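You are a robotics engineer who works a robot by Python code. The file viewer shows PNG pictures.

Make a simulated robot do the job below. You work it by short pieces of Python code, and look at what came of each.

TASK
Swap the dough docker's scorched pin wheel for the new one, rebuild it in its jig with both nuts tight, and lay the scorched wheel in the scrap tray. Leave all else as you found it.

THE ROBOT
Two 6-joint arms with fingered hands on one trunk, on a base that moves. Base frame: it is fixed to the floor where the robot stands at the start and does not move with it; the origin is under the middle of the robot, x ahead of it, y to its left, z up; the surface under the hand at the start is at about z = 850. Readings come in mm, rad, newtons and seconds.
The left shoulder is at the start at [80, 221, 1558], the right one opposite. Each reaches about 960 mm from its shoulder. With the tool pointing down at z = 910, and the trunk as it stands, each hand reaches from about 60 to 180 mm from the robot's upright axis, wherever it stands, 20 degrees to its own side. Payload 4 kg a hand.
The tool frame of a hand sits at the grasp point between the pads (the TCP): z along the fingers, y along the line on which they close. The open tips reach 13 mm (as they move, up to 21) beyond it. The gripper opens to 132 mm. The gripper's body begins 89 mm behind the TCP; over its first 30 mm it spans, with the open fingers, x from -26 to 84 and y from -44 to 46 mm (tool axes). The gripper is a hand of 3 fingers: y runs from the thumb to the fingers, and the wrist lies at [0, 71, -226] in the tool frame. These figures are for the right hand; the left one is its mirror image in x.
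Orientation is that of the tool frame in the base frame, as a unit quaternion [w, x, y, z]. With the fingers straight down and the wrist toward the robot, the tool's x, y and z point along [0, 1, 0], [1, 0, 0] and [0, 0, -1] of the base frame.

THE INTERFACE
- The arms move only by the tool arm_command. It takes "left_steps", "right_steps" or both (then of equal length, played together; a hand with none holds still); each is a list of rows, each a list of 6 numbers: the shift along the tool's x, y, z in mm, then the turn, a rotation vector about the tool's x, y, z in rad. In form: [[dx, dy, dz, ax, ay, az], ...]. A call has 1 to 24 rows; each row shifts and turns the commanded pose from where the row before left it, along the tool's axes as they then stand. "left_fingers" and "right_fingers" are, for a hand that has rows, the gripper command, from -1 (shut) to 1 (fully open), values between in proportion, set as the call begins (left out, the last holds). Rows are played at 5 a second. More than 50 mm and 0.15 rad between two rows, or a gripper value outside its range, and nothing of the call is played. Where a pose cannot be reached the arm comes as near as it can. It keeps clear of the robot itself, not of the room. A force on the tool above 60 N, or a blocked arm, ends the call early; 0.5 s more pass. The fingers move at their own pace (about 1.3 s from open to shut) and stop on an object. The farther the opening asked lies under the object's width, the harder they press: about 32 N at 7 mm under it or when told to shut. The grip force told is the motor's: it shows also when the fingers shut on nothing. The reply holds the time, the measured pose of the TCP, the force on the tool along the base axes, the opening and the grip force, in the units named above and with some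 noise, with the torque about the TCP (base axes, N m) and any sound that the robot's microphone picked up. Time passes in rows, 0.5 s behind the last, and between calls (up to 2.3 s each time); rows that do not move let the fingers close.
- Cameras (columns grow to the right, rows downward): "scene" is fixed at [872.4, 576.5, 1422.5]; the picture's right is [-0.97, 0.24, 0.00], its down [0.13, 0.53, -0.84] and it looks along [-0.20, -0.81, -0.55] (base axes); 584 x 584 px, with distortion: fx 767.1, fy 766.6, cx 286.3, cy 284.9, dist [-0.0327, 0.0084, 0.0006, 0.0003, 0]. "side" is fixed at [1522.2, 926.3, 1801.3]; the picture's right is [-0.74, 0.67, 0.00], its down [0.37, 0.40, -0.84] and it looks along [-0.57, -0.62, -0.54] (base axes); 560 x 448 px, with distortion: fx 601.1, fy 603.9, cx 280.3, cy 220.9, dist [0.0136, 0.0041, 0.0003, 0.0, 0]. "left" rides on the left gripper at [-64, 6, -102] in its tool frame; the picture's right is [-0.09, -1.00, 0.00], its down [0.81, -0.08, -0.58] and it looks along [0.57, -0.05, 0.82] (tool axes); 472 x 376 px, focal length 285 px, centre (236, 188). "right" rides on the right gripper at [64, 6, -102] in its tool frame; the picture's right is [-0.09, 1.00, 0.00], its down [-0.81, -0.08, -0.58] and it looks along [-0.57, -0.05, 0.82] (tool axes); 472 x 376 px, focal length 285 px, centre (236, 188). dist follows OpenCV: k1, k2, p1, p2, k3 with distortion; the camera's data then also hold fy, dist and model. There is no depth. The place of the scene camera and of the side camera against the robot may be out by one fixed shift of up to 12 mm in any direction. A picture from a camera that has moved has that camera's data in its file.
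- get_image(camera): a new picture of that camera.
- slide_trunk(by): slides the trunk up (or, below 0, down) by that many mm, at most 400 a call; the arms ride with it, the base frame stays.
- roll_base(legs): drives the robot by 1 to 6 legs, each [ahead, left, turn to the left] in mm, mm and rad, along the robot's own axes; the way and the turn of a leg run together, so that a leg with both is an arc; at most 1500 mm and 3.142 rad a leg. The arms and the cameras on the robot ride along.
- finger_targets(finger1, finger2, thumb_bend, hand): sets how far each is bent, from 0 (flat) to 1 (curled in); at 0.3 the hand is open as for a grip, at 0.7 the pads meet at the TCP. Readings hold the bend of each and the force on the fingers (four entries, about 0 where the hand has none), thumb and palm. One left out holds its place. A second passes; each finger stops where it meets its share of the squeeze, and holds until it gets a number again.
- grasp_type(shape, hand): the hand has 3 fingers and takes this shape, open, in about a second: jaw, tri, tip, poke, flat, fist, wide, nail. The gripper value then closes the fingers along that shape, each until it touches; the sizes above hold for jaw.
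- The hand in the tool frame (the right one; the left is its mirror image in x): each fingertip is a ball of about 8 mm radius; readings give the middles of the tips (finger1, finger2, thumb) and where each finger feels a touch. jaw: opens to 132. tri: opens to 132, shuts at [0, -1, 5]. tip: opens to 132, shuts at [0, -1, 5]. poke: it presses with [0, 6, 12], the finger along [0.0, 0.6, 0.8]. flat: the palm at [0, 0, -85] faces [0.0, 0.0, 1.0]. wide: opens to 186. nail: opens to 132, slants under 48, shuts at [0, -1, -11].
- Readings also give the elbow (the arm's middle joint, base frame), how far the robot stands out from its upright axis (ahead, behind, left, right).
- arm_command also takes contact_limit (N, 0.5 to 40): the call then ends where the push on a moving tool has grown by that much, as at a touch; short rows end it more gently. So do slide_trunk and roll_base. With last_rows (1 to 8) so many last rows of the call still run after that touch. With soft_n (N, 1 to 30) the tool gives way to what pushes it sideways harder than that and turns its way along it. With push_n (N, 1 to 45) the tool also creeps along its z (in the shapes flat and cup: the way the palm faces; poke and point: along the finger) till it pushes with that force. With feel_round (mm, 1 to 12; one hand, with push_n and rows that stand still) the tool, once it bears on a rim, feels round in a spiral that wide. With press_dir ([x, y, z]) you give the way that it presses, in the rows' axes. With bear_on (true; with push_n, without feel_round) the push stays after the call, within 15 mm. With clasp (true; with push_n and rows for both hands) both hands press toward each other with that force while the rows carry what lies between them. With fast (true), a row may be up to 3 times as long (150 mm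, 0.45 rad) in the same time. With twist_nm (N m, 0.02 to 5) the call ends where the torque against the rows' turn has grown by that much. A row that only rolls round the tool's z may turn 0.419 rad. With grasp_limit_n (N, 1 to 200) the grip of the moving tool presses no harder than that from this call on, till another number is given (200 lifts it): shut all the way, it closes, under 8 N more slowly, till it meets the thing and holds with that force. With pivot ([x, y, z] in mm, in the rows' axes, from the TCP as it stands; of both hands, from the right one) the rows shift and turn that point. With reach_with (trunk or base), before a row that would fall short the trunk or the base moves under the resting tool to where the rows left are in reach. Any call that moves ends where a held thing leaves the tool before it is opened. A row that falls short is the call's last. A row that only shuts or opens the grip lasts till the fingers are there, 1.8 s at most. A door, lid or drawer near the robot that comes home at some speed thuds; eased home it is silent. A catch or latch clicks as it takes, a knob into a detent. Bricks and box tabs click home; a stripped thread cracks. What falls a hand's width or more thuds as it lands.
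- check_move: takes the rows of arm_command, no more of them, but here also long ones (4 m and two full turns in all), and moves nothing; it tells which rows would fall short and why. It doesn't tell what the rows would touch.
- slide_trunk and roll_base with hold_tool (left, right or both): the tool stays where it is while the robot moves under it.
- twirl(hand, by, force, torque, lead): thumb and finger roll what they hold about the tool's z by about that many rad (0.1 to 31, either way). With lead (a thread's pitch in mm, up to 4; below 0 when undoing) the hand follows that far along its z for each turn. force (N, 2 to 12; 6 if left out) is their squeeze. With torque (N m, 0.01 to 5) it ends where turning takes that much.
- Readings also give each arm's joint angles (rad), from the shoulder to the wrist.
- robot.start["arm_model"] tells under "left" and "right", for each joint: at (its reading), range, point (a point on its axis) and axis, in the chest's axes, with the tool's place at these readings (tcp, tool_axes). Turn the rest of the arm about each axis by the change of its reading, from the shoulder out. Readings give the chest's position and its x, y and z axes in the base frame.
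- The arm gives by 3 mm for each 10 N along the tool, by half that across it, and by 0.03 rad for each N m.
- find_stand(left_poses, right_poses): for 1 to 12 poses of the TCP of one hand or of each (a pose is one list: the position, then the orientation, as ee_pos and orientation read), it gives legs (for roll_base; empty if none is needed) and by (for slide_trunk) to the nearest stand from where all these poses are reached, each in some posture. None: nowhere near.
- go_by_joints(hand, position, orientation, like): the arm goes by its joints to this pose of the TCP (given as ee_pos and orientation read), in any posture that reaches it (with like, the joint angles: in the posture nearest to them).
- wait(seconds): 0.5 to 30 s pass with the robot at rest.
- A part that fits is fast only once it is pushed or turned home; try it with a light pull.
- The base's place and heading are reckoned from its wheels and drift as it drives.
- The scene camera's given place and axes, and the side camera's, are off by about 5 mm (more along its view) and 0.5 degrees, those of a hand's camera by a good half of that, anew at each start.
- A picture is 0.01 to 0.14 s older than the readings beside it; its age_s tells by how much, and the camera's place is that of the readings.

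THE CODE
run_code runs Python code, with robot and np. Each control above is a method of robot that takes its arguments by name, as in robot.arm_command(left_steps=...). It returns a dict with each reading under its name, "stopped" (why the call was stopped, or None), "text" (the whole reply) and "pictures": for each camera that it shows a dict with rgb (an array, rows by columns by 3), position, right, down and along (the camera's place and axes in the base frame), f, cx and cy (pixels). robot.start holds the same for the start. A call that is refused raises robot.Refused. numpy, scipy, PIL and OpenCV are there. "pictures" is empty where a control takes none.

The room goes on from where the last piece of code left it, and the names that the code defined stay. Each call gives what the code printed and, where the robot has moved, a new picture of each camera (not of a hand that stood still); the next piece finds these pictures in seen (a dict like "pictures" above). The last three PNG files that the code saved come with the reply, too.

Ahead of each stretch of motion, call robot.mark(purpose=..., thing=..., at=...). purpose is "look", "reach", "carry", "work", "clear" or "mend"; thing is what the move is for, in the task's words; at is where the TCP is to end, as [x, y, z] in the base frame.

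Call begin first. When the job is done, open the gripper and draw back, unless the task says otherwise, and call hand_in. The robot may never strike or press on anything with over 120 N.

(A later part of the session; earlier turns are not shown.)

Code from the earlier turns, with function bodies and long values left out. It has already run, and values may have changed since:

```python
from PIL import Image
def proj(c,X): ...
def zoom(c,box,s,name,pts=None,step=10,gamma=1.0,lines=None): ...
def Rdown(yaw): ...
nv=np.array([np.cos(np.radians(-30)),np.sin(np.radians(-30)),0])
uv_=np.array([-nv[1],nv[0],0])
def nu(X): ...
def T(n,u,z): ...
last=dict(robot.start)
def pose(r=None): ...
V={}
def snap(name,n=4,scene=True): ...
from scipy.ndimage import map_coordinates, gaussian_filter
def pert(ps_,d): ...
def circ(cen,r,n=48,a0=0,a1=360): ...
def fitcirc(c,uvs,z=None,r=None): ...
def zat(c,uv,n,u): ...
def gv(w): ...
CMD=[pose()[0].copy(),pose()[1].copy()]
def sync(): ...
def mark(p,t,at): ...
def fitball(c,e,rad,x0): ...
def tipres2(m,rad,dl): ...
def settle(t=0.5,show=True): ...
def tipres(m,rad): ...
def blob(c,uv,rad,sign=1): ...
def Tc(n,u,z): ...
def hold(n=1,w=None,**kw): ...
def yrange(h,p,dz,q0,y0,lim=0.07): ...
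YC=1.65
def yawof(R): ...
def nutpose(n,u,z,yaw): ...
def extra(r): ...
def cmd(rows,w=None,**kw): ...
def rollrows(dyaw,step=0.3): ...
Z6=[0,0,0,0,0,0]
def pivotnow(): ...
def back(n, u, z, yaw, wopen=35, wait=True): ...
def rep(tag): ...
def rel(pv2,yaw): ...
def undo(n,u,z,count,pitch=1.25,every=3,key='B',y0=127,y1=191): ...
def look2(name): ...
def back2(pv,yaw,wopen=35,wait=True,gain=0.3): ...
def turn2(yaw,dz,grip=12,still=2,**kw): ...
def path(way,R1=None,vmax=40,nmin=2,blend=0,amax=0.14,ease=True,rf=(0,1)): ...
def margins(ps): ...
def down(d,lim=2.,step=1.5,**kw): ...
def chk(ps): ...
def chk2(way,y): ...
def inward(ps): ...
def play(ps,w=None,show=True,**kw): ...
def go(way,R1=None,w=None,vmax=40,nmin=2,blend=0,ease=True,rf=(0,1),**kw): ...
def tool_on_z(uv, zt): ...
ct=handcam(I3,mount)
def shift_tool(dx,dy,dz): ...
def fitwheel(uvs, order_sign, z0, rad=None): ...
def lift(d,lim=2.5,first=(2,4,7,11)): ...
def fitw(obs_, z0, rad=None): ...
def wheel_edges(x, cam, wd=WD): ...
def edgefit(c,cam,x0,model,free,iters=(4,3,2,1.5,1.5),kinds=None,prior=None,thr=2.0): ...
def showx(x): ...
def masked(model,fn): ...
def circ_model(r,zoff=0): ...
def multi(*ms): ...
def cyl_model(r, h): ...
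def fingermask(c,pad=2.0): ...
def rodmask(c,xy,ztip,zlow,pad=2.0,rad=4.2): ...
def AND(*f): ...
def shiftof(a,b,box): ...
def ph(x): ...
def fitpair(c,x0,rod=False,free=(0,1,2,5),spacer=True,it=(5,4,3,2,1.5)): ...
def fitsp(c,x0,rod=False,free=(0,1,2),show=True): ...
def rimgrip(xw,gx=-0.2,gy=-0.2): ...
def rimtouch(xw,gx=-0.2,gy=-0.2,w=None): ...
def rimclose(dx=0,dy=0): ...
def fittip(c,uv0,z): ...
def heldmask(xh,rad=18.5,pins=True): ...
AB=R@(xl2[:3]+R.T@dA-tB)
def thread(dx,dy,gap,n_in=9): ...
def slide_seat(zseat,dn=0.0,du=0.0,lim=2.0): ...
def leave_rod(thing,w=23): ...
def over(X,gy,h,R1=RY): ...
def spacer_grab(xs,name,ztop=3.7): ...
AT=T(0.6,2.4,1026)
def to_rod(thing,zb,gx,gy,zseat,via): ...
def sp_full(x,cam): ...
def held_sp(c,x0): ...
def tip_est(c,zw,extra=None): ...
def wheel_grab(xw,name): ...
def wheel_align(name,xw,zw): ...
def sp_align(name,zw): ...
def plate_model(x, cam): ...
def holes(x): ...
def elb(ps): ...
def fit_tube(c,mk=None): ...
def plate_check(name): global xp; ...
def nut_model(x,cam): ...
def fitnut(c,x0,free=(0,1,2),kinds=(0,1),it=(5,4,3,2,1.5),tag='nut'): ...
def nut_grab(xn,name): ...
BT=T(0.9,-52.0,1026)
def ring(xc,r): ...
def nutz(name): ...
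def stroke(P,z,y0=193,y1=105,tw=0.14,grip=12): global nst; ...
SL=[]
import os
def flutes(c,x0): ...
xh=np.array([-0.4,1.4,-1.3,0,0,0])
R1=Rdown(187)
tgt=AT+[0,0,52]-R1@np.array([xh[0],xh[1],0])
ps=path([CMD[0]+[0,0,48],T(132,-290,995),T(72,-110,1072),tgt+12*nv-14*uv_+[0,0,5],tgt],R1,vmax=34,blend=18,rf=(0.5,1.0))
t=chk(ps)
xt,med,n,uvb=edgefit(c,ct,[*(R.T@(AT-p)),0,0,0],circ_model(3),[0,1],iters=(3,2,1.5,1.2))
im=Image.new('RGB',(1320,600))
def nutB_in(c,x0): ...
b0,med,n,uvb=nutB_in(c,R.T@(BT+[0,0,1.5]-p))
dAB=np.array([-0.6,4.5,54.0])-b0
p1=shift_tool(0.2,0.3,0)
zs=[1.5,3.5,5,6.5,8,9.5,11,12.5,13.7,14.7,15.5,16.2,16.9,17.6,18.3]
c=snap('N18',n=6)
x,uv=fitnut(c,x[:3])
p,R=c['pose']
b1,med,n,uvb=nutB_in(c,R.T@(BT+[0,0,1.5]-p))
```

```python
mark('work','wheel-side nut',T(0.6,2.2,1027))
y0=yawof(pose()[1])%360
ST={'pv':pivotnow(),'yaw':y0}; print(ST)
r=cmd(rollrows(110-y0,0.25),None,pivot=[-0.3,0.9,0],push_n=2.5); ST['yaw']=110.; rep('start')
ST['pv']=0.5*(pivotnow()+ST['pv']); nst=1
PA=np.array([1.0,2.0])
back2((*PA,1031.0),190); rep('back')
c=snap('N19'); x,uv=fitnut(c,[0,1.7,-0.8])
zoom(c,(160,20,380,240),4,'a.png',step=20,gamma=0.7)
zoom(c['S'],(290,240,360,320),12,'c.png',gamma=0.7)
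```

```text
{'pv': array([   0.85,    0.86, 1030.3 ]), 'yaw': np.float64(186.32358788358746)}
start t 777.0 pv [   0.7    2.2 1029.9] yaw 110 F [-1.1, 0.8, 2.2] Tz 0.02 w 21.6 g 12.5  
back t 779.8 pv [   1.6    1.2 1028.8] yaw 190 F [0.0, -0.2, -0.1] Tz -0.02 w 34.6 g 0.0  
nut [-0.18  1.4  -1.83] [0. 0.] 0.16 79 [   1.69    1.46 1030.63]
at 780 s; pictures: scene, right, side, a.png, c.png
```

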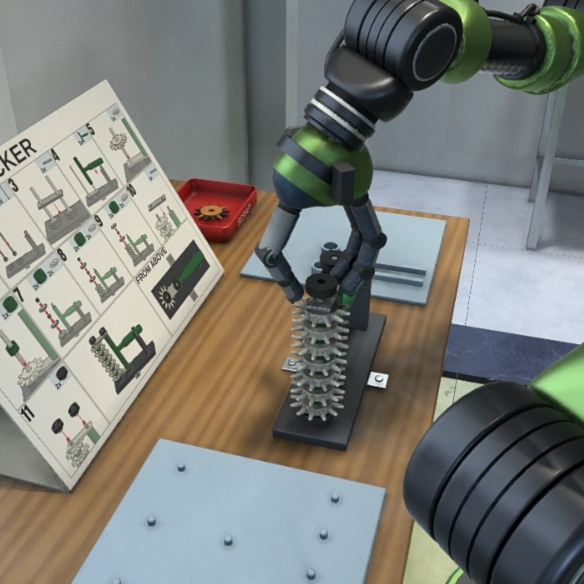

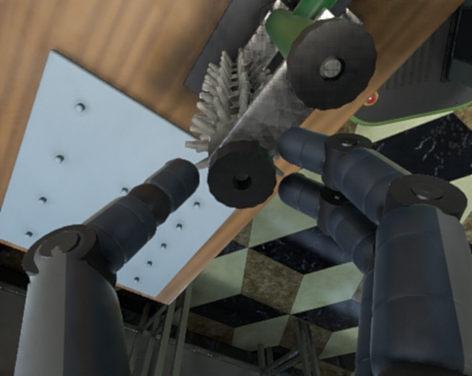

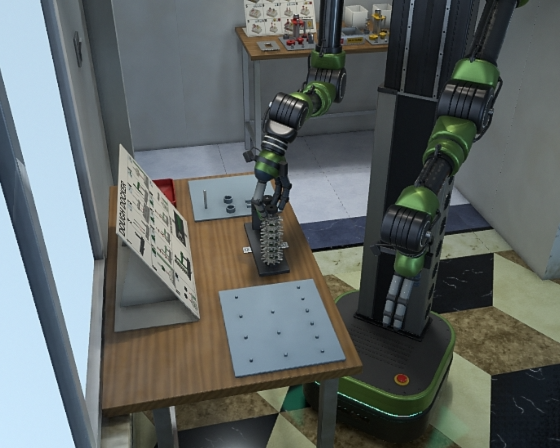

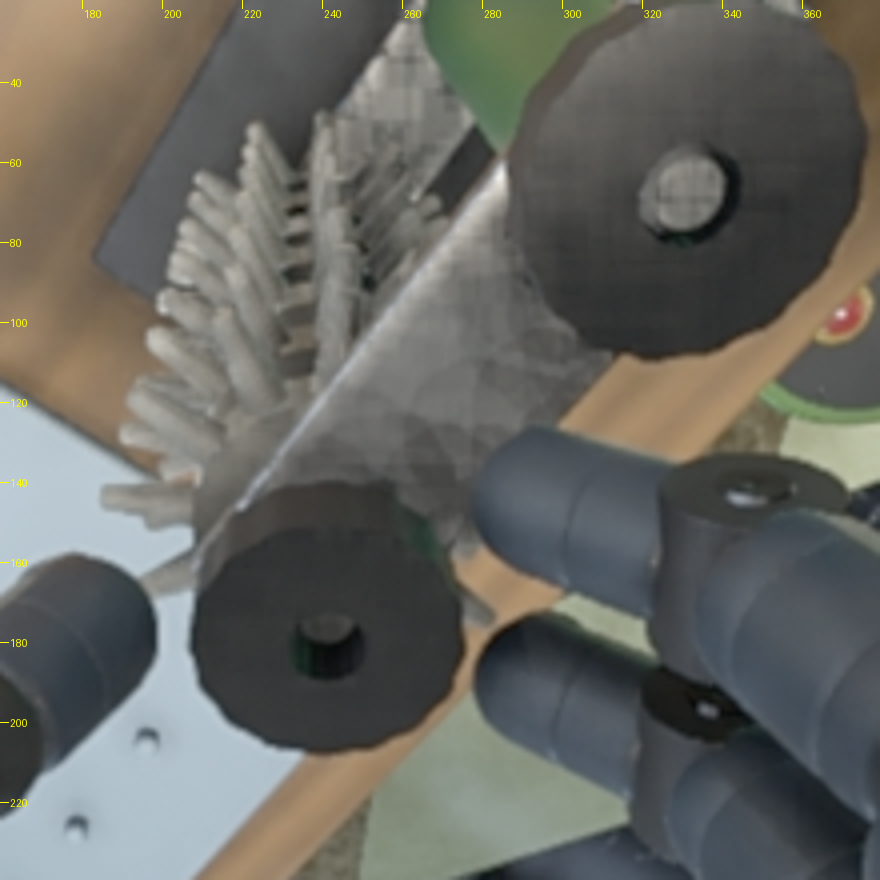

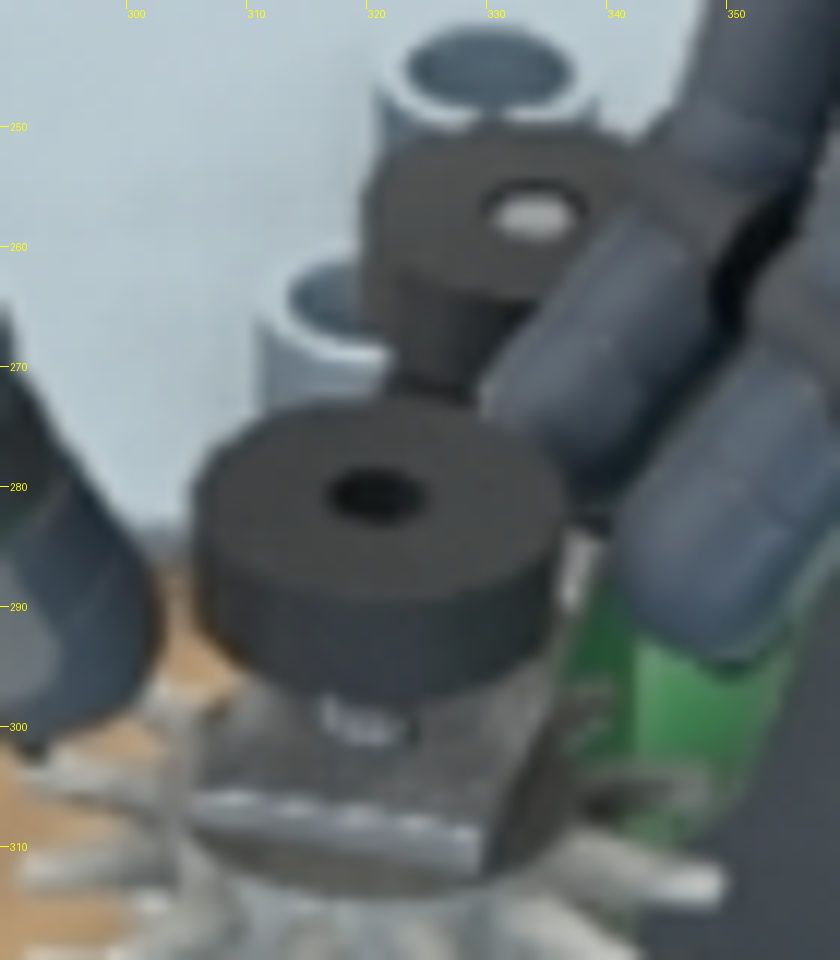

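```python
def holepx(S,g):
    im=S['rgb'].astype(float).mean(2); u0,v0=int(round(g[0])),int(round(g[1])); sub=im[v0-4:v0+5,u0-6:u0+7]
    w=np.clip(np.median(sub)-4-sub,0,None); vv,uu=np.mgrid[v0-4:v0+5,u0-6:u0+7]; return round((w*uu).sum()/w.sum(),2),round((w*vv).sum()/w.sum(),2)
print(holepx(V['N18']['S'],(321,280)),holepx(V['N19']['S'],(321,280)))
r=cmd([Z6]+rollrows(110-190,0.32),0,pivot=[0,YC,0],grasp_limit_n=12,push_n=1.5,twist_nm=0.15); ST['yaw']=110.; nst+=1; rep('turn%d'%nst)
ST['pv'][2]=0.5*(ST['pv'][2]-1.0)+0.5*pivotnow()[2]
for i in range(5):
    r,x=stroke(PA,1030.8-0.28*nst,190,110); print('   hole',holepx(SL[-1]['S'],(321,281.5)))
    if r['stopped']: break
zoom(SL[-1]['S'],(290,240,360,320),12,'c.png',gamma=0.7)
```

```text
(np.float64(320.89), np.float64(280.41)) (np.float64(320.69), np.float64(280.9))
turn2 t 783.3 pv [   0.1    2.9 1029.2] yaw 110 F [0.3, 0.0, -0.3] Tz -0.01 w 23.0 g 12.0  
  nut in tool [-0.1  1.9 -1.6] pv [   1.5    2.2 1029.8]
turn3 t 788.7 pv [  -0.3    2.1 1029.4] yaw 110 F [-0.6, 0.1, -0.2] Tz 0.06 w 23.3 g 12.5  
   hole (np.float64(320.88), np.float64(281.24))
  nut in tool [-0.7  1.3 -1.2] pv [   0.5    1.5 1030.2]
turn4 t 794.7 pv [   1.4    0.5 1030.1] yaw 110 F [-0.1, 1.7, 0.1] Tz 0.06 w 23.1 g 11.8  
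   hole (np.float64(320.77), np.float64(281.44))
  nut in tool [ 0.1  0.9 -2.4] pv [   0.2    1.6 1028.9]
turn5 t 800.8 pv [   1.     2.  1027.9] yaw 110 F [0.1, 0.1, 0.0] Tz 0.04 w 21.7 g 12.4  
   hole (np.float64(320.81), np.float64(281.76))
  nut in tool [-0.6  1.5 -1.8] pv [   1.5    0.8 1029.3]
turn6 t 805.9 pv [  -0.3    2.1 1028.9] yaw 110 F [0.7, 0.5, 0.7] Tz 0.04 w 20.5 g 8.3  
   hole (np.float64(320.74), np.float64(281.89))
  nut in tool [ 0.3  1.9 -1.2] pv [   1.2    2.  1029.5]
turn7 t 811.3 pv [   1.1    2.4 1028.8] yaw 110 F [-0.1, -0.7, -1.1] Tz 0.06 w 21.6 g 8.5  
   hole (np.float64(320.83), np.float64(282.12))
at 811 s; pictures: scene, right, side, c.png
```

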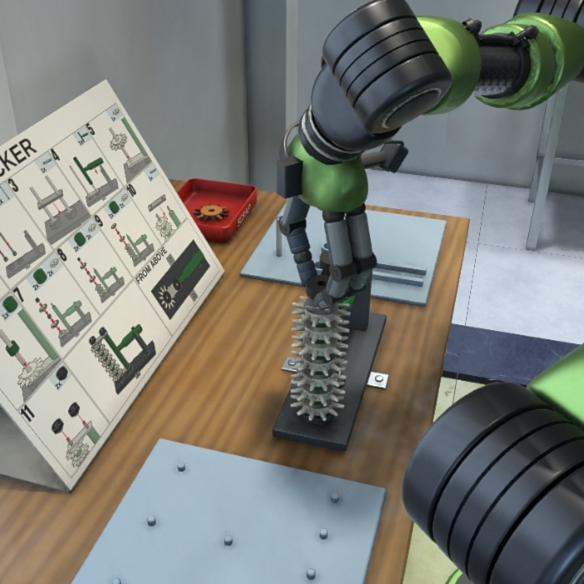

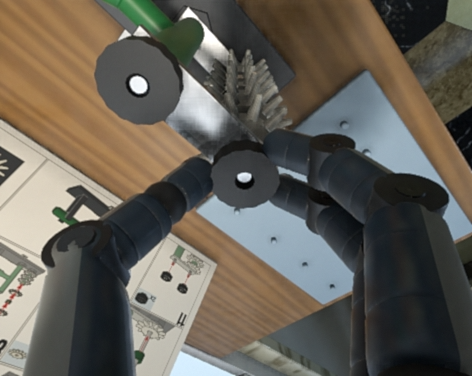

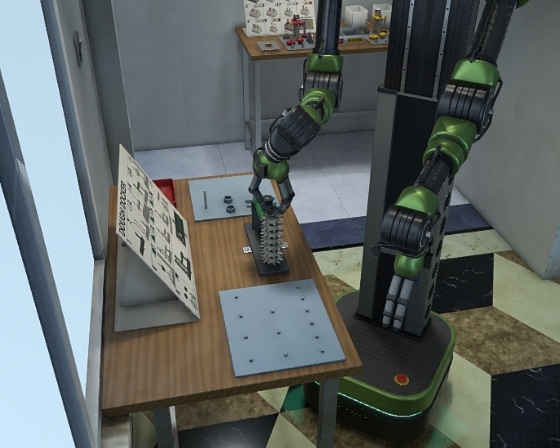

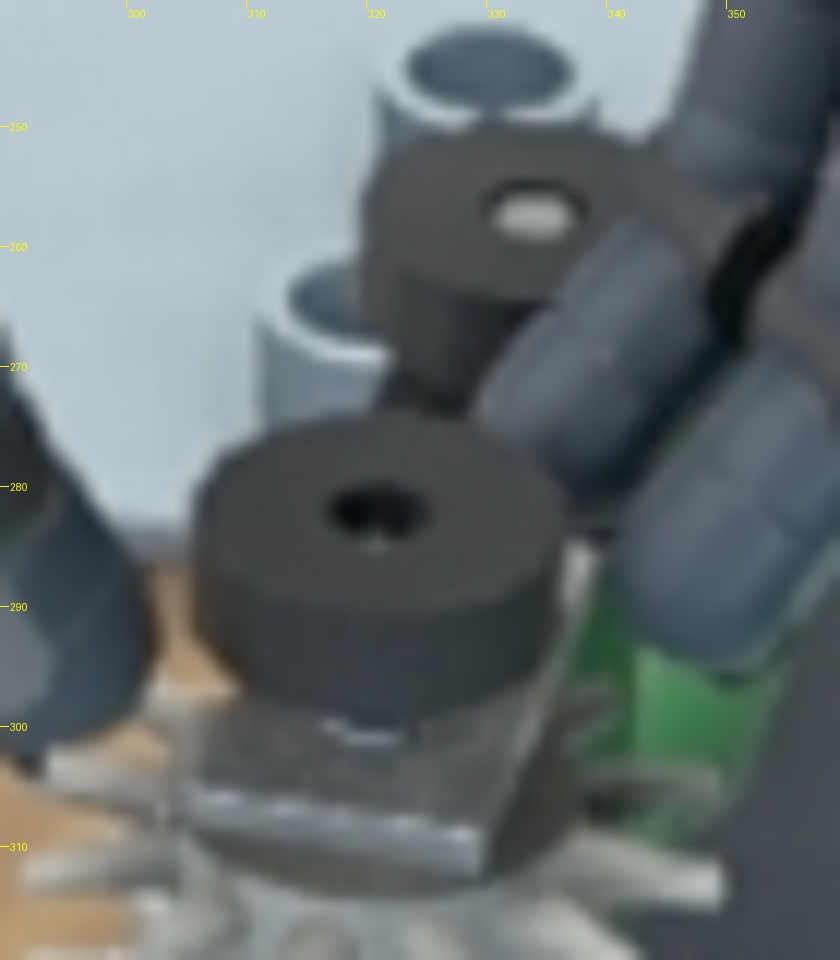

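```python
for i in range(14):
    r,x=stroke(PA,1031.2-0.28*nst,190,110)
    if r['stopped'] or abs(last['right_torque'][2])>0.105: break
    if abs(x[0])>2.5 or abs(x[1]-1.65)>2.5: print('off'); break
c=snap('N20')
zoom(SL[-1]['S'],(290,240,360,320),12,'c.png',gamma=0.7)
```

```text
nut in tool [-0.6  1.6 -0.8] pv [   2.2    2.7 1029. ]
turn8 t 816.4 pv [   1.4    2.8 1028.6] yaw 110 F [-0.7, 0.7, -0.5] Tz -0.02 w 20.5 g 12.3  
  nut in tool [-0.1  1.1 -1.3] pv [   0.4    1.5 1027.4]
turn9 t 821.5 pv [   1.5    0.9 1027.4] yaw 110 F [-0.7, -0.3, -0.4] Tz 0.03 w 21.4 g 9.3  
  nut in tool [-0.2  1.  -0.4] pv [   1.2    1.5 1028.7]
turn10 t 826.5 pv [  -0.4    2.2 1027.8] yaw 110 F [-0.2, 0.4, 0.1] Tz 0.05 w 22.2 g 11.4  
  nut in tool [ 0.4  1.5 -0.8] pv [   1.     2.1 1027.8]
turn11 t 832.1 pv [   1.1    2.6 1028.1] yaw 110 F [0.3, 0.9, -0.3] Tz 0.02 w 22.4 g 11.5  
  nut in tool [ 0.1  1.1 -0.6] pv [   1.7    2.6 1028.9]
turn12 t 837.8 pv [   1.3    2.3 1028.3] yaw 110 F [-0.1, -0.5, 0.4] Tz 0.04 w 21.5 g 8.2  
  nut in tool [ 0.2  1.2 -0.3] pv [  -0.4    2.6 1028.1]
turn13 t 842.8 pv [  -0.2    1.6 1027.1] yaw 110 F [0.6, 0.8, -0.1] Tz 0.02 w 21.8 g 11.5  
  nut in tool [-0.2  1.1 -1.1] pv [   0.3    2.6 1026.9]
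turn14 t 847.9 pv [   0.     1.4 1027.2] yaw 110 F [0.0, 0.6, -0.2] Tz 0.06 w 22.9 g 8.4  
  nut in tool [ 0.   1.4 -0.7] pv [   0.2    1.5 1028.7]
turn15 t 853.0 pv [   0.6    1.6 1026.8] yaw 110 F [0.4, 1.2, 1.4] Tz 0.0 w 22.5 g 12.3  
  nut in tool [-0.1  1.7 -1.1] pv [   1.3    1.5 1026.1]
turn16 t 858.1 pv [   1.8    1.9 1025.3] yaw 110 F [-0.6, -0.1, -0.5] Tz 0.02 w 23.5 g 8.3  
  nut in tool [ 0.4  1.6 -1.2] pv [   1.3    2.9 1026.5]
turn17 t 863.2 pv [   1.2    2.5 1025.9] yaw 110 F [0.3, 0.0, -0.5] Tz -0.02 w 23.2 g 12.1  
  nut in tool [-1.   1.5 -0.4] pv [   0.8    0.8 1026.9]
turn18 t 868.4 pv [   1.5    1.9 1026.3] yaw 110 F [-0.5, 0.4, 0.2] Tz 0.02 w 23.4 g 12.0  
  nut in tool [-0.4  1.3 -0.9] pv [   0.2    2.3 1025.8]
turn19 t 873.4 pv [  -0.6    1.5 1025.1] yaw 123 F [1.1, 0.5, 0.2] Tz 0.03 w 21.9 g 12.2 stopped in row 7 (right hand): the torque grew by the amount asked; the commanded pose is now the measured one ['stopped in row 7 (right hand): the torque grew by the amount asked; the commanded pose is now the measured one']
at 874 s; pictures: scene, right, side, c.png
```

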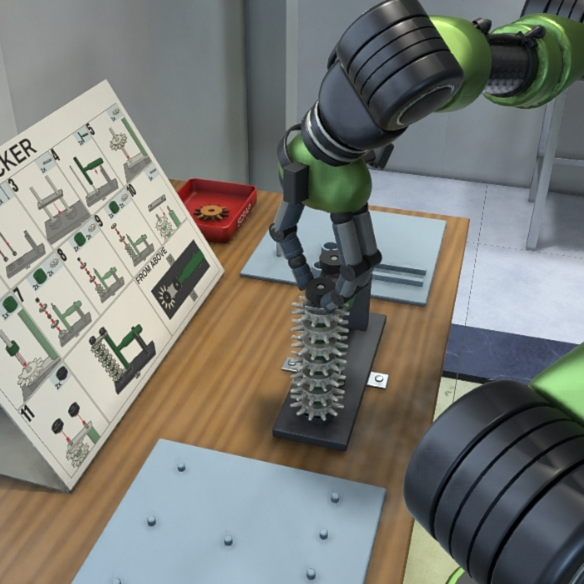

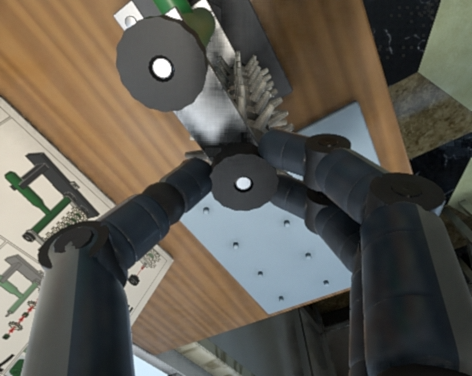

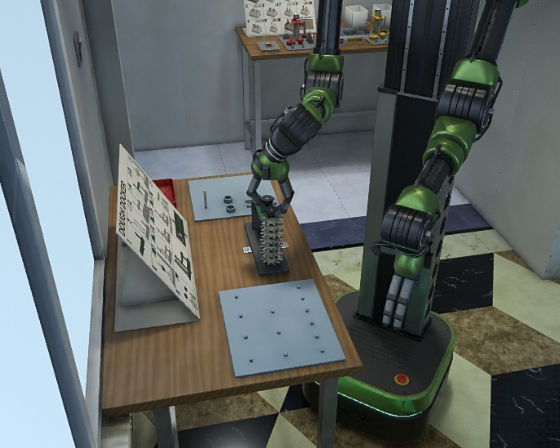

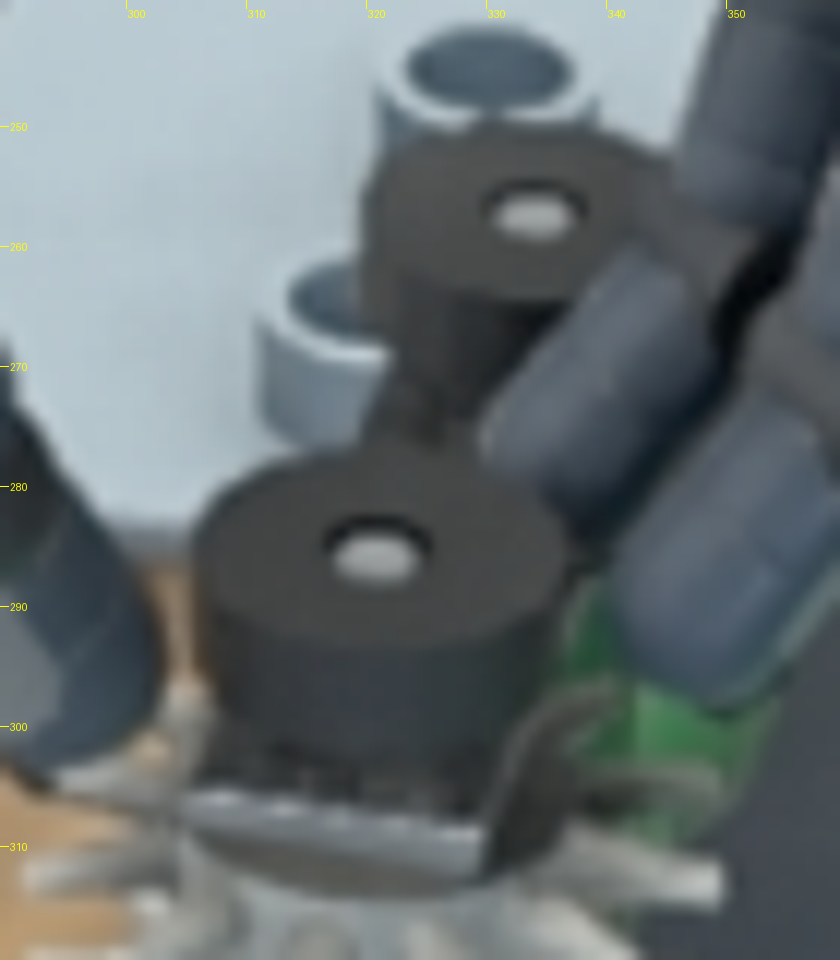

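```python
print('before',round(yawof(c['pose'][1]),1),flutes(c,[-1.5,2,-1]))
ST['yaw']=yawof(pose()[1])%360; ST['pv']=0.5*(pivotnow()+np.array([*PA,1026.0]))
back2((*PA,1026.0),172); rep('back')
c=snap('N21',n=6); x,uv=fitnut(c,[0,1.7,-0.8]); print(round(yawof(c['pose'][1]),1),flutes(c,x[:3]))
assert abs(x[0])<2.5 and abs(x[1]-1.65)<2.5
r=cmd([Z6]*2+[[0,0,0,0,0,0.055]]*12,0,pivot=[0,YC,0],grasp_limit_n=200,twist_nm=0.36); rep('tight'); print(last['right_finger forces'])
c2=snap('N22',n=6); 
zoom(c,(160,90,330,260),5,'a.png',gamma=0.6,step=20); zoom(c2,(160,90,330,260),5,'b.png',gamma=0.6,step=20); zoom(c2['S'],(290,240,360,320),12,'c.png',gamma=0.7)
```

```text
before 123.4 (array([-2.07,  1.9 , -1.  ]), 16, {12: (np.float64(0.028), np.float64(5.3)), 14: (np.float64(0.096), np.float64(-3.0)), 16: (np.float64(0.163), np.float64(-3.0)), 18: (np.float64(0.087), np.float64(-3.0)), 20: (np.float64(0.011), np.float64(8.2)), 24: (np.float64(0.003), np.float64(-2.9))})
back t 876.0 pv [   2.7    2.6 1027.3] yaw 174 F [0.7, -0.1, 0.6] Tz -0.01 w 35.3 g 0.0  
nut [ 0.19  2.58 -0.29] [0. 0.] 0.22 78 [   1.95    2.04 1027.59]
173.5 (array([ 0.28,  2.59, -0.29]), 16, {12: (np.float64(0.047), np.float64(-12.9)), 14: (np.float64(0.046), np.float64(3.4)), 16: (np.float64(0.167), np.float64(1.9)), 18: (np.float64(0.092), np.float64(0.5)), 20: (np.float64(0.052), np.float64(-6.9)), 24: (np.float64(0.023), np.float64(2.2))})
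tight t 880.6 pv [   1.5    2.4 1025.4] yaw 147 F [0.5, -0.5, 0.9] Tz 0.29 w 23.8 g 31.7 stopped in row 13 (right hand): the torque grew by the amount asked; the commanded pose is now the measured one ['stopped in row 13 (right hand): the torque grew by the amount asked; the commanded pose is now the measured one']
[19.0, 15.5, 0.0, 0.0, 29.9, 0.0]
at 881 s; pictures: scene, right, side, a.png, b.png, c.png
```

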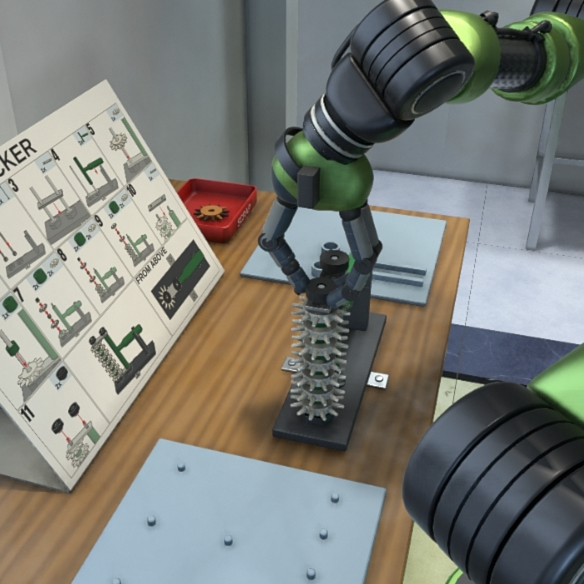

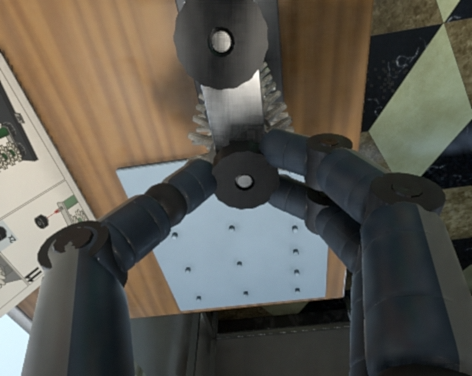

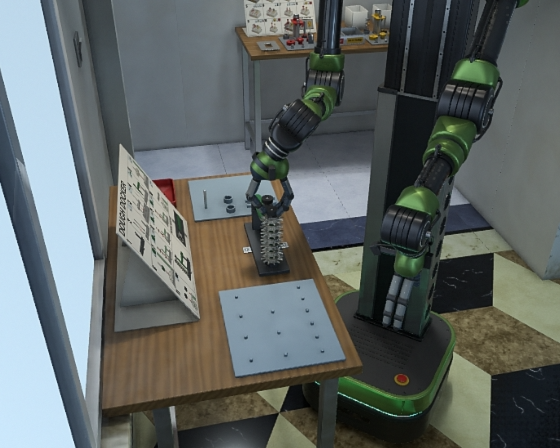

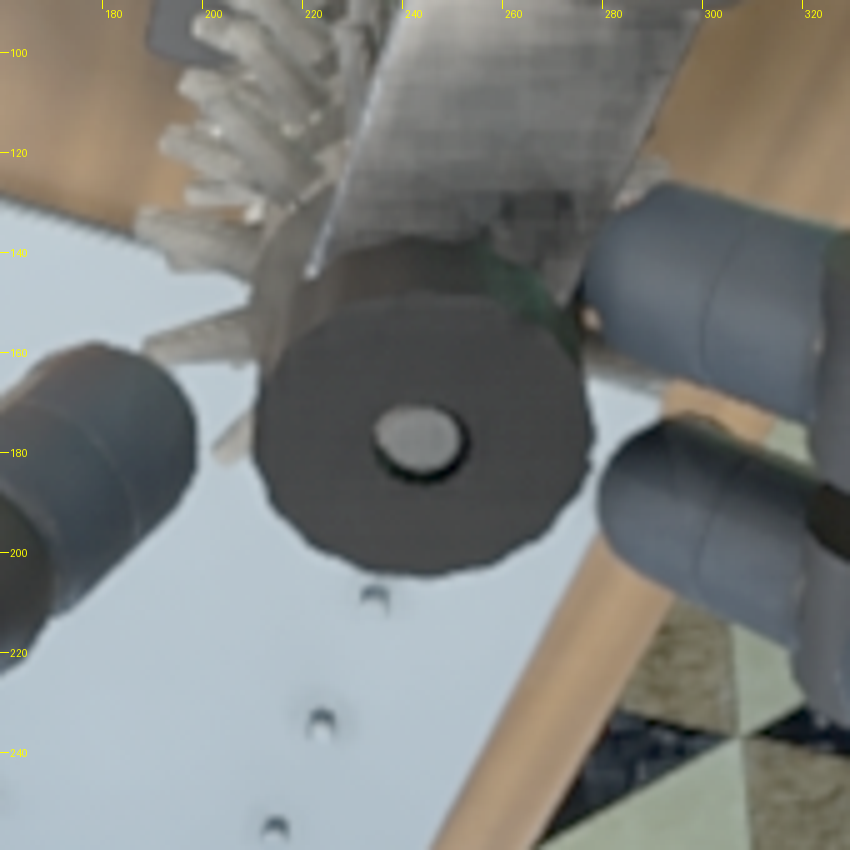

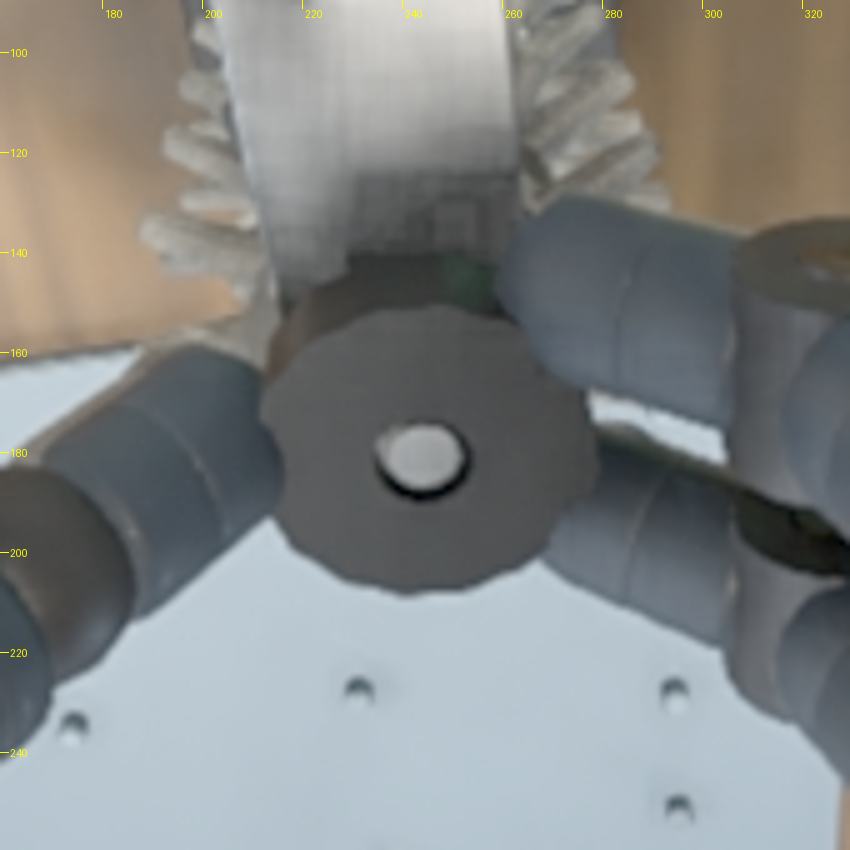

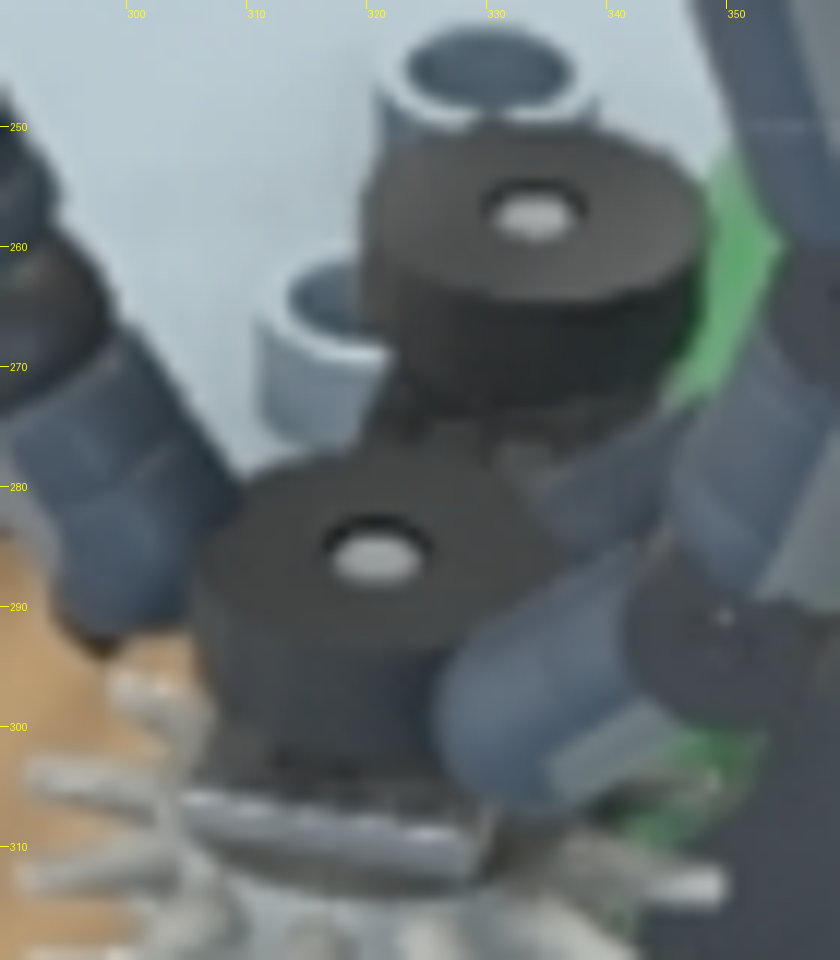

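```python
def wangle(c,x0):
    x,m,d=flutes(c,x0); y=yawof(c['pose'][1])%360
    return x.round(2),m,d[16][0],round((y-d[16][1])%22.5,1)
print('A',wangle(V['N20'],[-2,2,-1]),wangle(V['N21'],[0.3,2.6,-0.3]),wangle(V['N22'],[-0.8,2.4,-1.5]))
def flutesB(c,A0):
    p,R=c['pose']; x0=np.array(A0)-R.T@AB
    x,med,n,uv=edgefit(c,ct,np.r_[x0,0,0,0],masked(nut_model,fingermask(c)),[0,1,2],iters=(5,4,3,2,1.5),kinds=[0],thr=1.0)
    img=gaussian_filter(c['rgb'].astype(float),(0.5,0.5,0)); a=np.radians(np.arange(0,360,1.5)); rr=np.arange(13.6,16.0,0.04); out=[];gs=[]
    for t in a:
        P_=x[:3]+np.c_[rr*np.cos(t),rr*np.sin(t),0*rr]; q=proj(ct,P_)
        v=np.stack([map_coordinates(img[...,k],[q[:,1],q[:,0]],order=1) for k in range(3)],-1)
        g=np.linalg.norm(v[10:]-v[:-10],axis=1); w=np.clip(g-0.6*g.max(),0,None); out.append((w*rr[5:-5]).sum()/max(w.sum(),1e-9)); gs.append(g.max()*(q[:,1].min()>2))
    out=np.array(out); gs=np.array(gs); from scipy.ndimage import gaussian_filter1d
    d=out-gaussian_filter1d(out,8,mode='wrap'); w=np.clip(gs/15,0,1)*(np.abs(d)<0.35)
    z=(w*d*np.exp(16j*a)).sum()/w.sum()*2
    dA=x[:3]-np.array(A0); rel_=np.degrees(np.arctan2(dA[1],dA[0]))
    return x[:3].round(1),round(abs(z),2),round((yawof(R)%360-np.degrees(np.angle(z))/16)%22.5,1),'axis yaw',round(yawof(R)%360-rel_,1)
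for k,a0 in [('N18',[-0.6,0.7,-1.4]),('N19',[-0.2,1.4,-1.8]),('N20',[-2,1.9,-1]),('N21',[0.3,2.6,-0.3]),('N22',[-0.8,2.4,-1.5])]: print(k,flutesB(V[k],a0))
print(wangle(V['N12'],[-7,2,-0.8]))
```

```text
A (array([-2.07,  1.9 , -1.  ]), 16, np.float64(0.163), np.float64(13.9)) (array([ 0.29,  2.59, -0.3 ]), 16, np.float64(0.167), np.float64(14.1)) (array([-0.71,  2.55, -1.5 ]), 16, np.float64(0.183), np.float64(1.1))
N18 (array([43.4, 32.6,  2.3]), np.float64(0.14), np.float64(1.1), 'axis yaw', np.float64(150.3))
N19 (array([43.3, 34.8, -1.7]), np.float64(0.06), np.float64(22.4), 'axis yaw', np.float64(152.8))
N20 (array([ 48. , -21.8,  -2.7]), np.float64(0.13), np.float64(1.2), 'axis yaw', np.float64(148.7))
N21 (array([50.7, 24.1, -2.1]), np.float64(0.15), np.float64(1.4), 'axis yaw', np.float64(150.4))
N22 (array([54.2, -1.1, -2.8]), np.float64(0.17), np.float64(2.0), 'axis yaw', np.float64(150.3))
(array([-8.15,  2.92, -0.8 ]), 12, np.float64(0.039), np.float64(4.6))
at 881 s; pictures: none, as the robot has not moved
```

```python
def flutesW(c,X):
    p,R=c['pose']; return flutesB(c,R.T@(X-p)+R.T@AB)[:3]
for k in ['H2','H3','H3b','G1','K1','K5','K6']:
    cc=V[k]
    if 'pose' not in cc: continue
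    out=[]
    for nm,X in (('A',AT+[0,0,1.5]),('B',BT+[0,0,1.5])):
        p,R=cc['pose']; g=proj(ct,np.array([R.T@(X-p)]))[0]
        if 20<g[0]<450 and 20<g[1]<350:
            try: out.append((nm,g.round(),flutesW(cc,X)))
            except Exception as e: out.append((nm,str(e)[:30]))
    print(k,nu(cc['pose'][0]).round(),out)
for k in ['N3','N18']: print(k,wangle(V[k],[-0.6,1.1,-1.3]))
im=Image.new('RGB',(1400,840))
im.paste(zoom(V['N22']['S'],(295,240,355,312),11.6,'t.png',step=10,gamma=0.7),(0,0))
im.paste(zoom(V['H3']['S'],(295,240,355,312),11.6,'t.png',step=10,gamma=0.7),(700,0)); im.save('b.png'); os.remove('t.png')
```

```text
H2 [  -3.  -52. 1102.] [('A', array([239., 185.]), (array([-54.3,  -3.8,  72.9]), np.float64(0.13), np.float64(18.0))), ('B', array([231., 117.]), (array([ 0.2, -3.8, 72.8]), np.float64(0.12), np.float64(18.9)))]
H3 [   2.  -52. 1058.] [('A', array([248., 224.]), (array([-53.5,   0.9,  28.5]), np.float64(0.16), np.float64(17.6))), ('B', array([241., 146.]), (array([ 1.1,  0.8, 28.4]), np.float64(0.12), np.float64(18.4)))]
H3b [   2.  -52. 1058.] [('A', array([248., 225.]), (array([-53.9,   0.8,  28.2]), np.float64(0.15), np.float64(17.6))), ('B', array([240., 147.]), (array([ 0.6,  0.7, 28.3]), np.float64(0.15), np.float64(18.4)))]
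G1 [   1.  -55. 1027.] [('A', array([247., 267.]), (array([-54.8,   1. ,  -1.4]), np.float64(0.15), np.float64(17.5))), ('B', array([238., 185.]), (array([-0.8,  1.4, -1.1]), np.float64(0.15), np.float64(19.4)))]
K1 [   9. -275. 1038.] []
K5 [ 121. -368.  909.] []
K6 [   1.    0. 1052.] [('A', array([241., 155.]), (array([-0.5,  0.4, 23.1]), np.float64(0.12), np.float64(17.9))), ('B', array([155.,  72.]), (array([ 39.5, -32.3,  32.2]), np.float64(0.06), np.float64(15.4)))]
N3 (array([-0.56,  1.42, -1.3 ]), 16, np.float64(0.183), np.float64(11.4))
N18 (array([-0.69,  0.68, -1.3 ]), 16, np.float64(0.182), np.float64(10.4))
at 881 s; pictures: b.png
```

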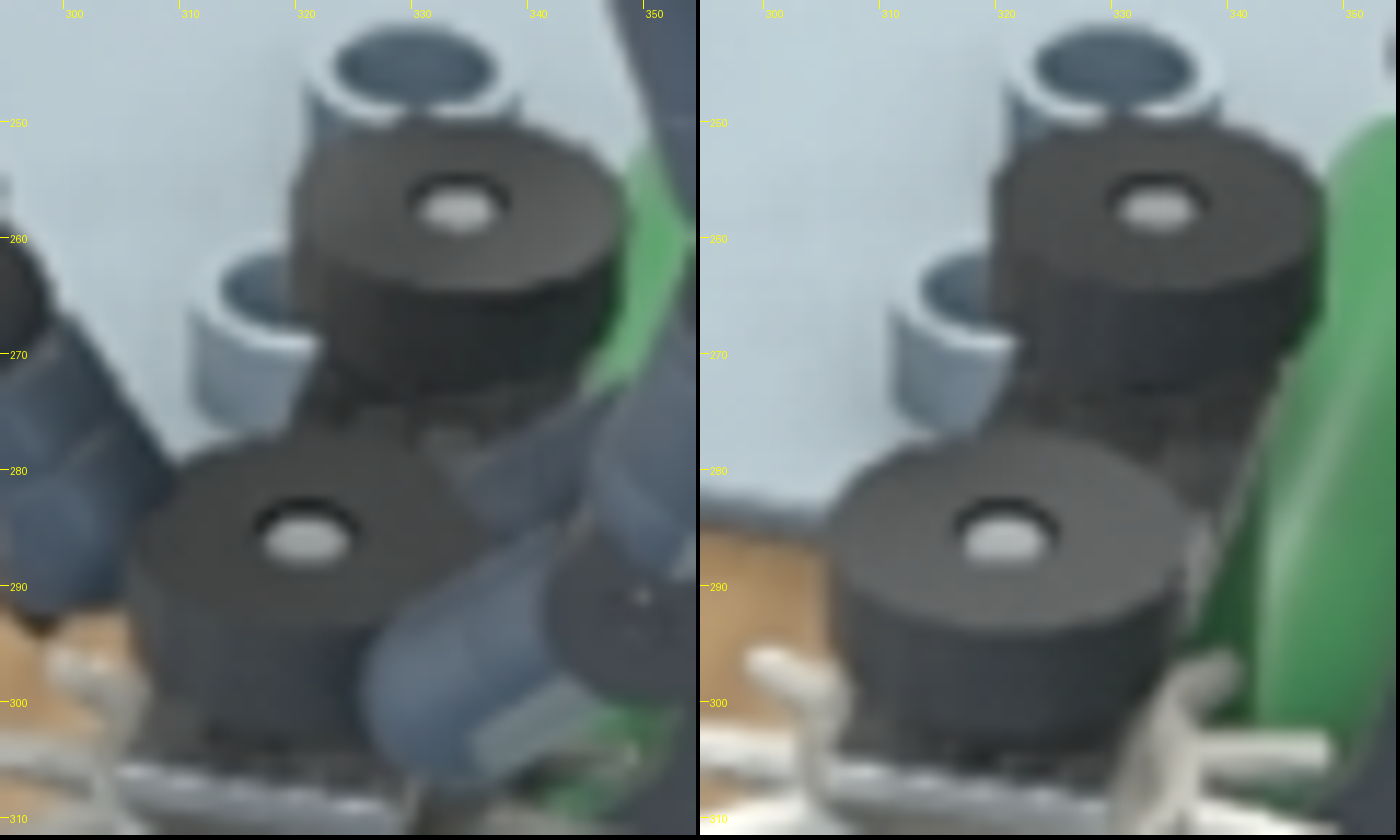

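```python
r=cmd([[0,0,0,0,0,0.045]]*5,0,pivot=[-0.3,2.3,0],grasp_limit_n=200,twist_nm=0.2); rep('tight2'); print(last['right_torque'],last['right_finger forces'])
c=snap('N23',n=6)
x,uv=fitnut(c,[-1.5,2.4,-1.5],free=(0,1),kinds=(0,)); print(wangle(c,x[:3]),flutesB(c,x[:3]))
zoom(c,(160,90,330,260),5,'b.png',gamma=0.6,step=20); zoom(c['S'],(290,240,360,320),12,'c.png',gamma=0.7)
```

```text
tight2 t 881.7 pv [   1.3    2.1 1025.4] yaw 143 F [-0.6, -0.8, 0.8] Tz 0.38 w 23.6 g 32.0 stopped in row 4 (right hand): the torque grew by the amount asked; the commanded pose is now the measured one ['stopped in row 4 (right hand): the torque grew by the amount asked; the commanded pose is now the measured one']
[0.03, 0.06, 0.38] [19.6, 15.6, 0.0, 0.0, 31.0, 0.1]
nut [-1.01  2.52 -1.5 ] [0. 0.] 0.22 29 [   0.57    3.22 1026.94]
(array([-1.01,  2.53, -1.5 ]), 16, np.float64(0.175), np.float64(1.4)) (array([53.8, -5.3, -3.1]), np.float64(0.16), np.float64(2.7), 'axis yaw', np.float64(151.0))
at 882 s; pictures: scene, right, side, b.png, c.png
```

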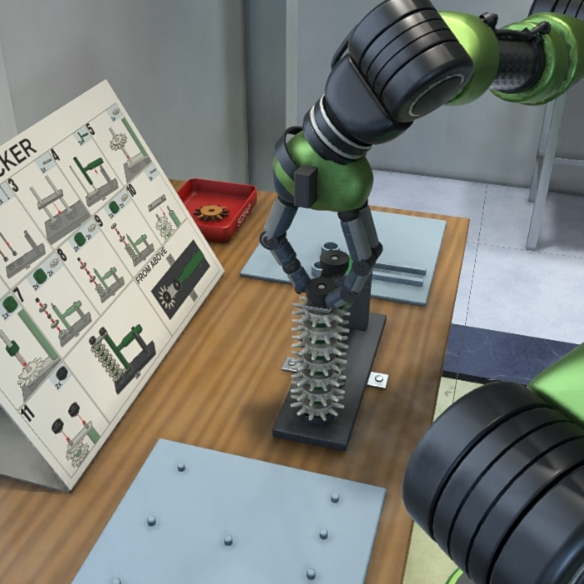

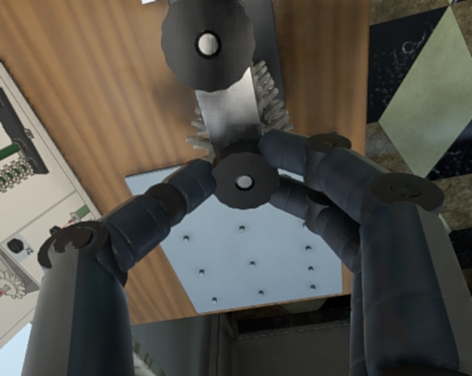

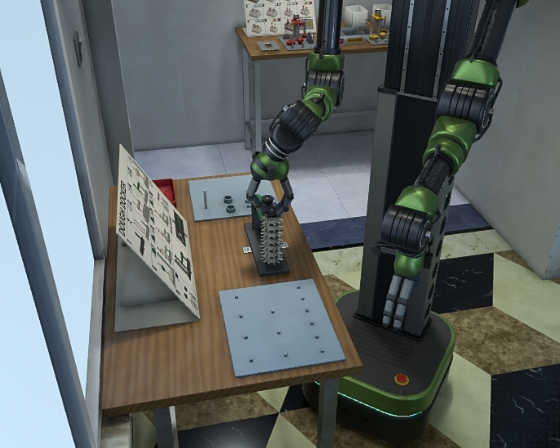

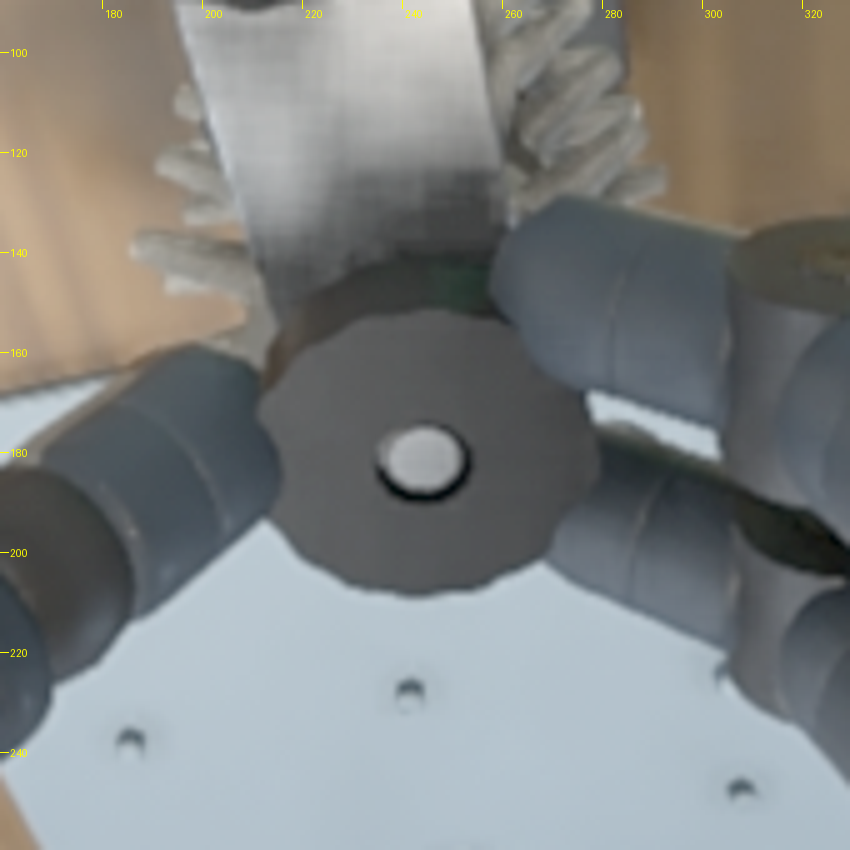

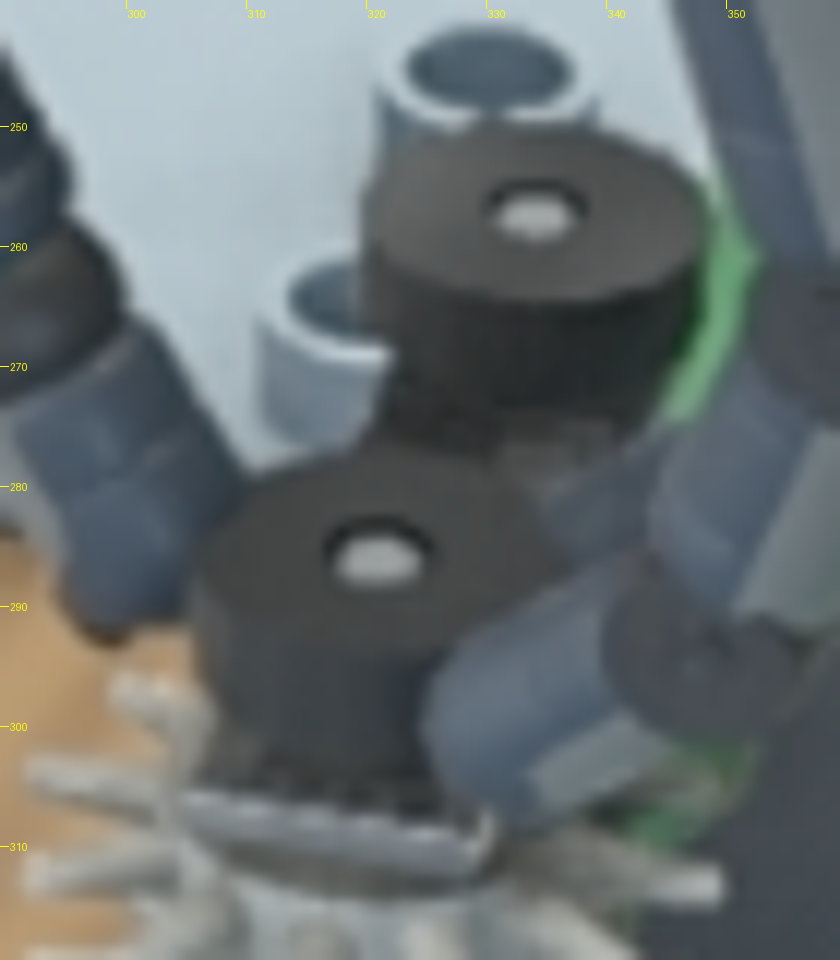

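```python
sync(); CMD[1]=Rdown(yawof(CMD[1]))
end=T(45,-170,1115)
ps_a=[(CMD[0].copy(),CMD[1])]*2+[(CMD[0]+[0,0,z],CMD[1]) for z in (4,14,28,45)]
mark('clear','wheel-side nut',end)
save=[CMD[0].copy(),CMD[1].copy()]
CMD[0]=ps_a[-1][0].copy(); ps_b=path([T(8,-25,1095),end],Rdown(140),vmax=36,blend=20); CMD[0]=save[0]
t=chk(ps_a+ps_b); print(t,margins(ps_a+ps_b).round(2),inward(ps_a+ps_b)); assert t.startswith('every row')
r=play(ps_a,w=37)
r=play(ps_b,w=132)
c=snap('N24',n=6)
im=Image.new('RGB',(1200,1000))
im.paste(zoom(c['S'],(265,235,400,460),4.44,'t.png',step=20,gamma=0.8),(0,0))
im.paste(zoom(V['H1']['S'] if 'S' in V['H1'] else V['H3']['S'],(265,235,400,460),4.44,'t.png',step=20,gamma=0.8),(600,0)); im.save('b.png'); os.remove('t.png')
```

```text
every row is in reach [0.46 0.46 0.45 0.43 0.39 0.36 0.33 0.31 0.32 0.34 0.37 0.34 0.32] [18. 18. 18. 18. 19. 20. 17. 12.  5.  1. -0.  1.  3.]
t 884.4 nu [   3.26    0.15 1070.2 ] yaw 142.4 tilt [-0.6  0.7] F [0.8, 0.4, -0.1] T [-0.02, 0.01, 0.02] w 37.8 g 0.1 stop: None
   meas-cmd [ 0.33 -1.77 -0.2 ] tips [[12.1, 26.2, 4.8], [-11.2, 25.7, 5.2], [-0.9, -27.4, 3.5]] ff [0.1, 0.0, 0.1, 0.0, 0.0, 0.0] chest z 1582.3
    ["right joints allow a turn about the tool's z of: [0.524, -0.873]"]
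t 886.3 nu [  44.04 -172.49 1112.2 ] yaw 139.7 tilt [-1.   0.8] F [0.1, -0.5, 0.2] T [0.01, 0.0, 0.01] w 131.4 g 0.1 stop: None
   meas-cmd [-0.96 -2.49 -2.8 ] tips [[12.1, 73.3, 5.5], [-11.6, 74.4, 5.0], [-0.2, -74.6, 4.2]] ff [0.0, 0.1, 0.0, 0.1, 0.0, 0.0] chest z 1582.1
    ["right joints allow a turn about the tool's z of: [0.698, -0.524]"]
at 886 s; pictures: scene, right, side, b.png
```

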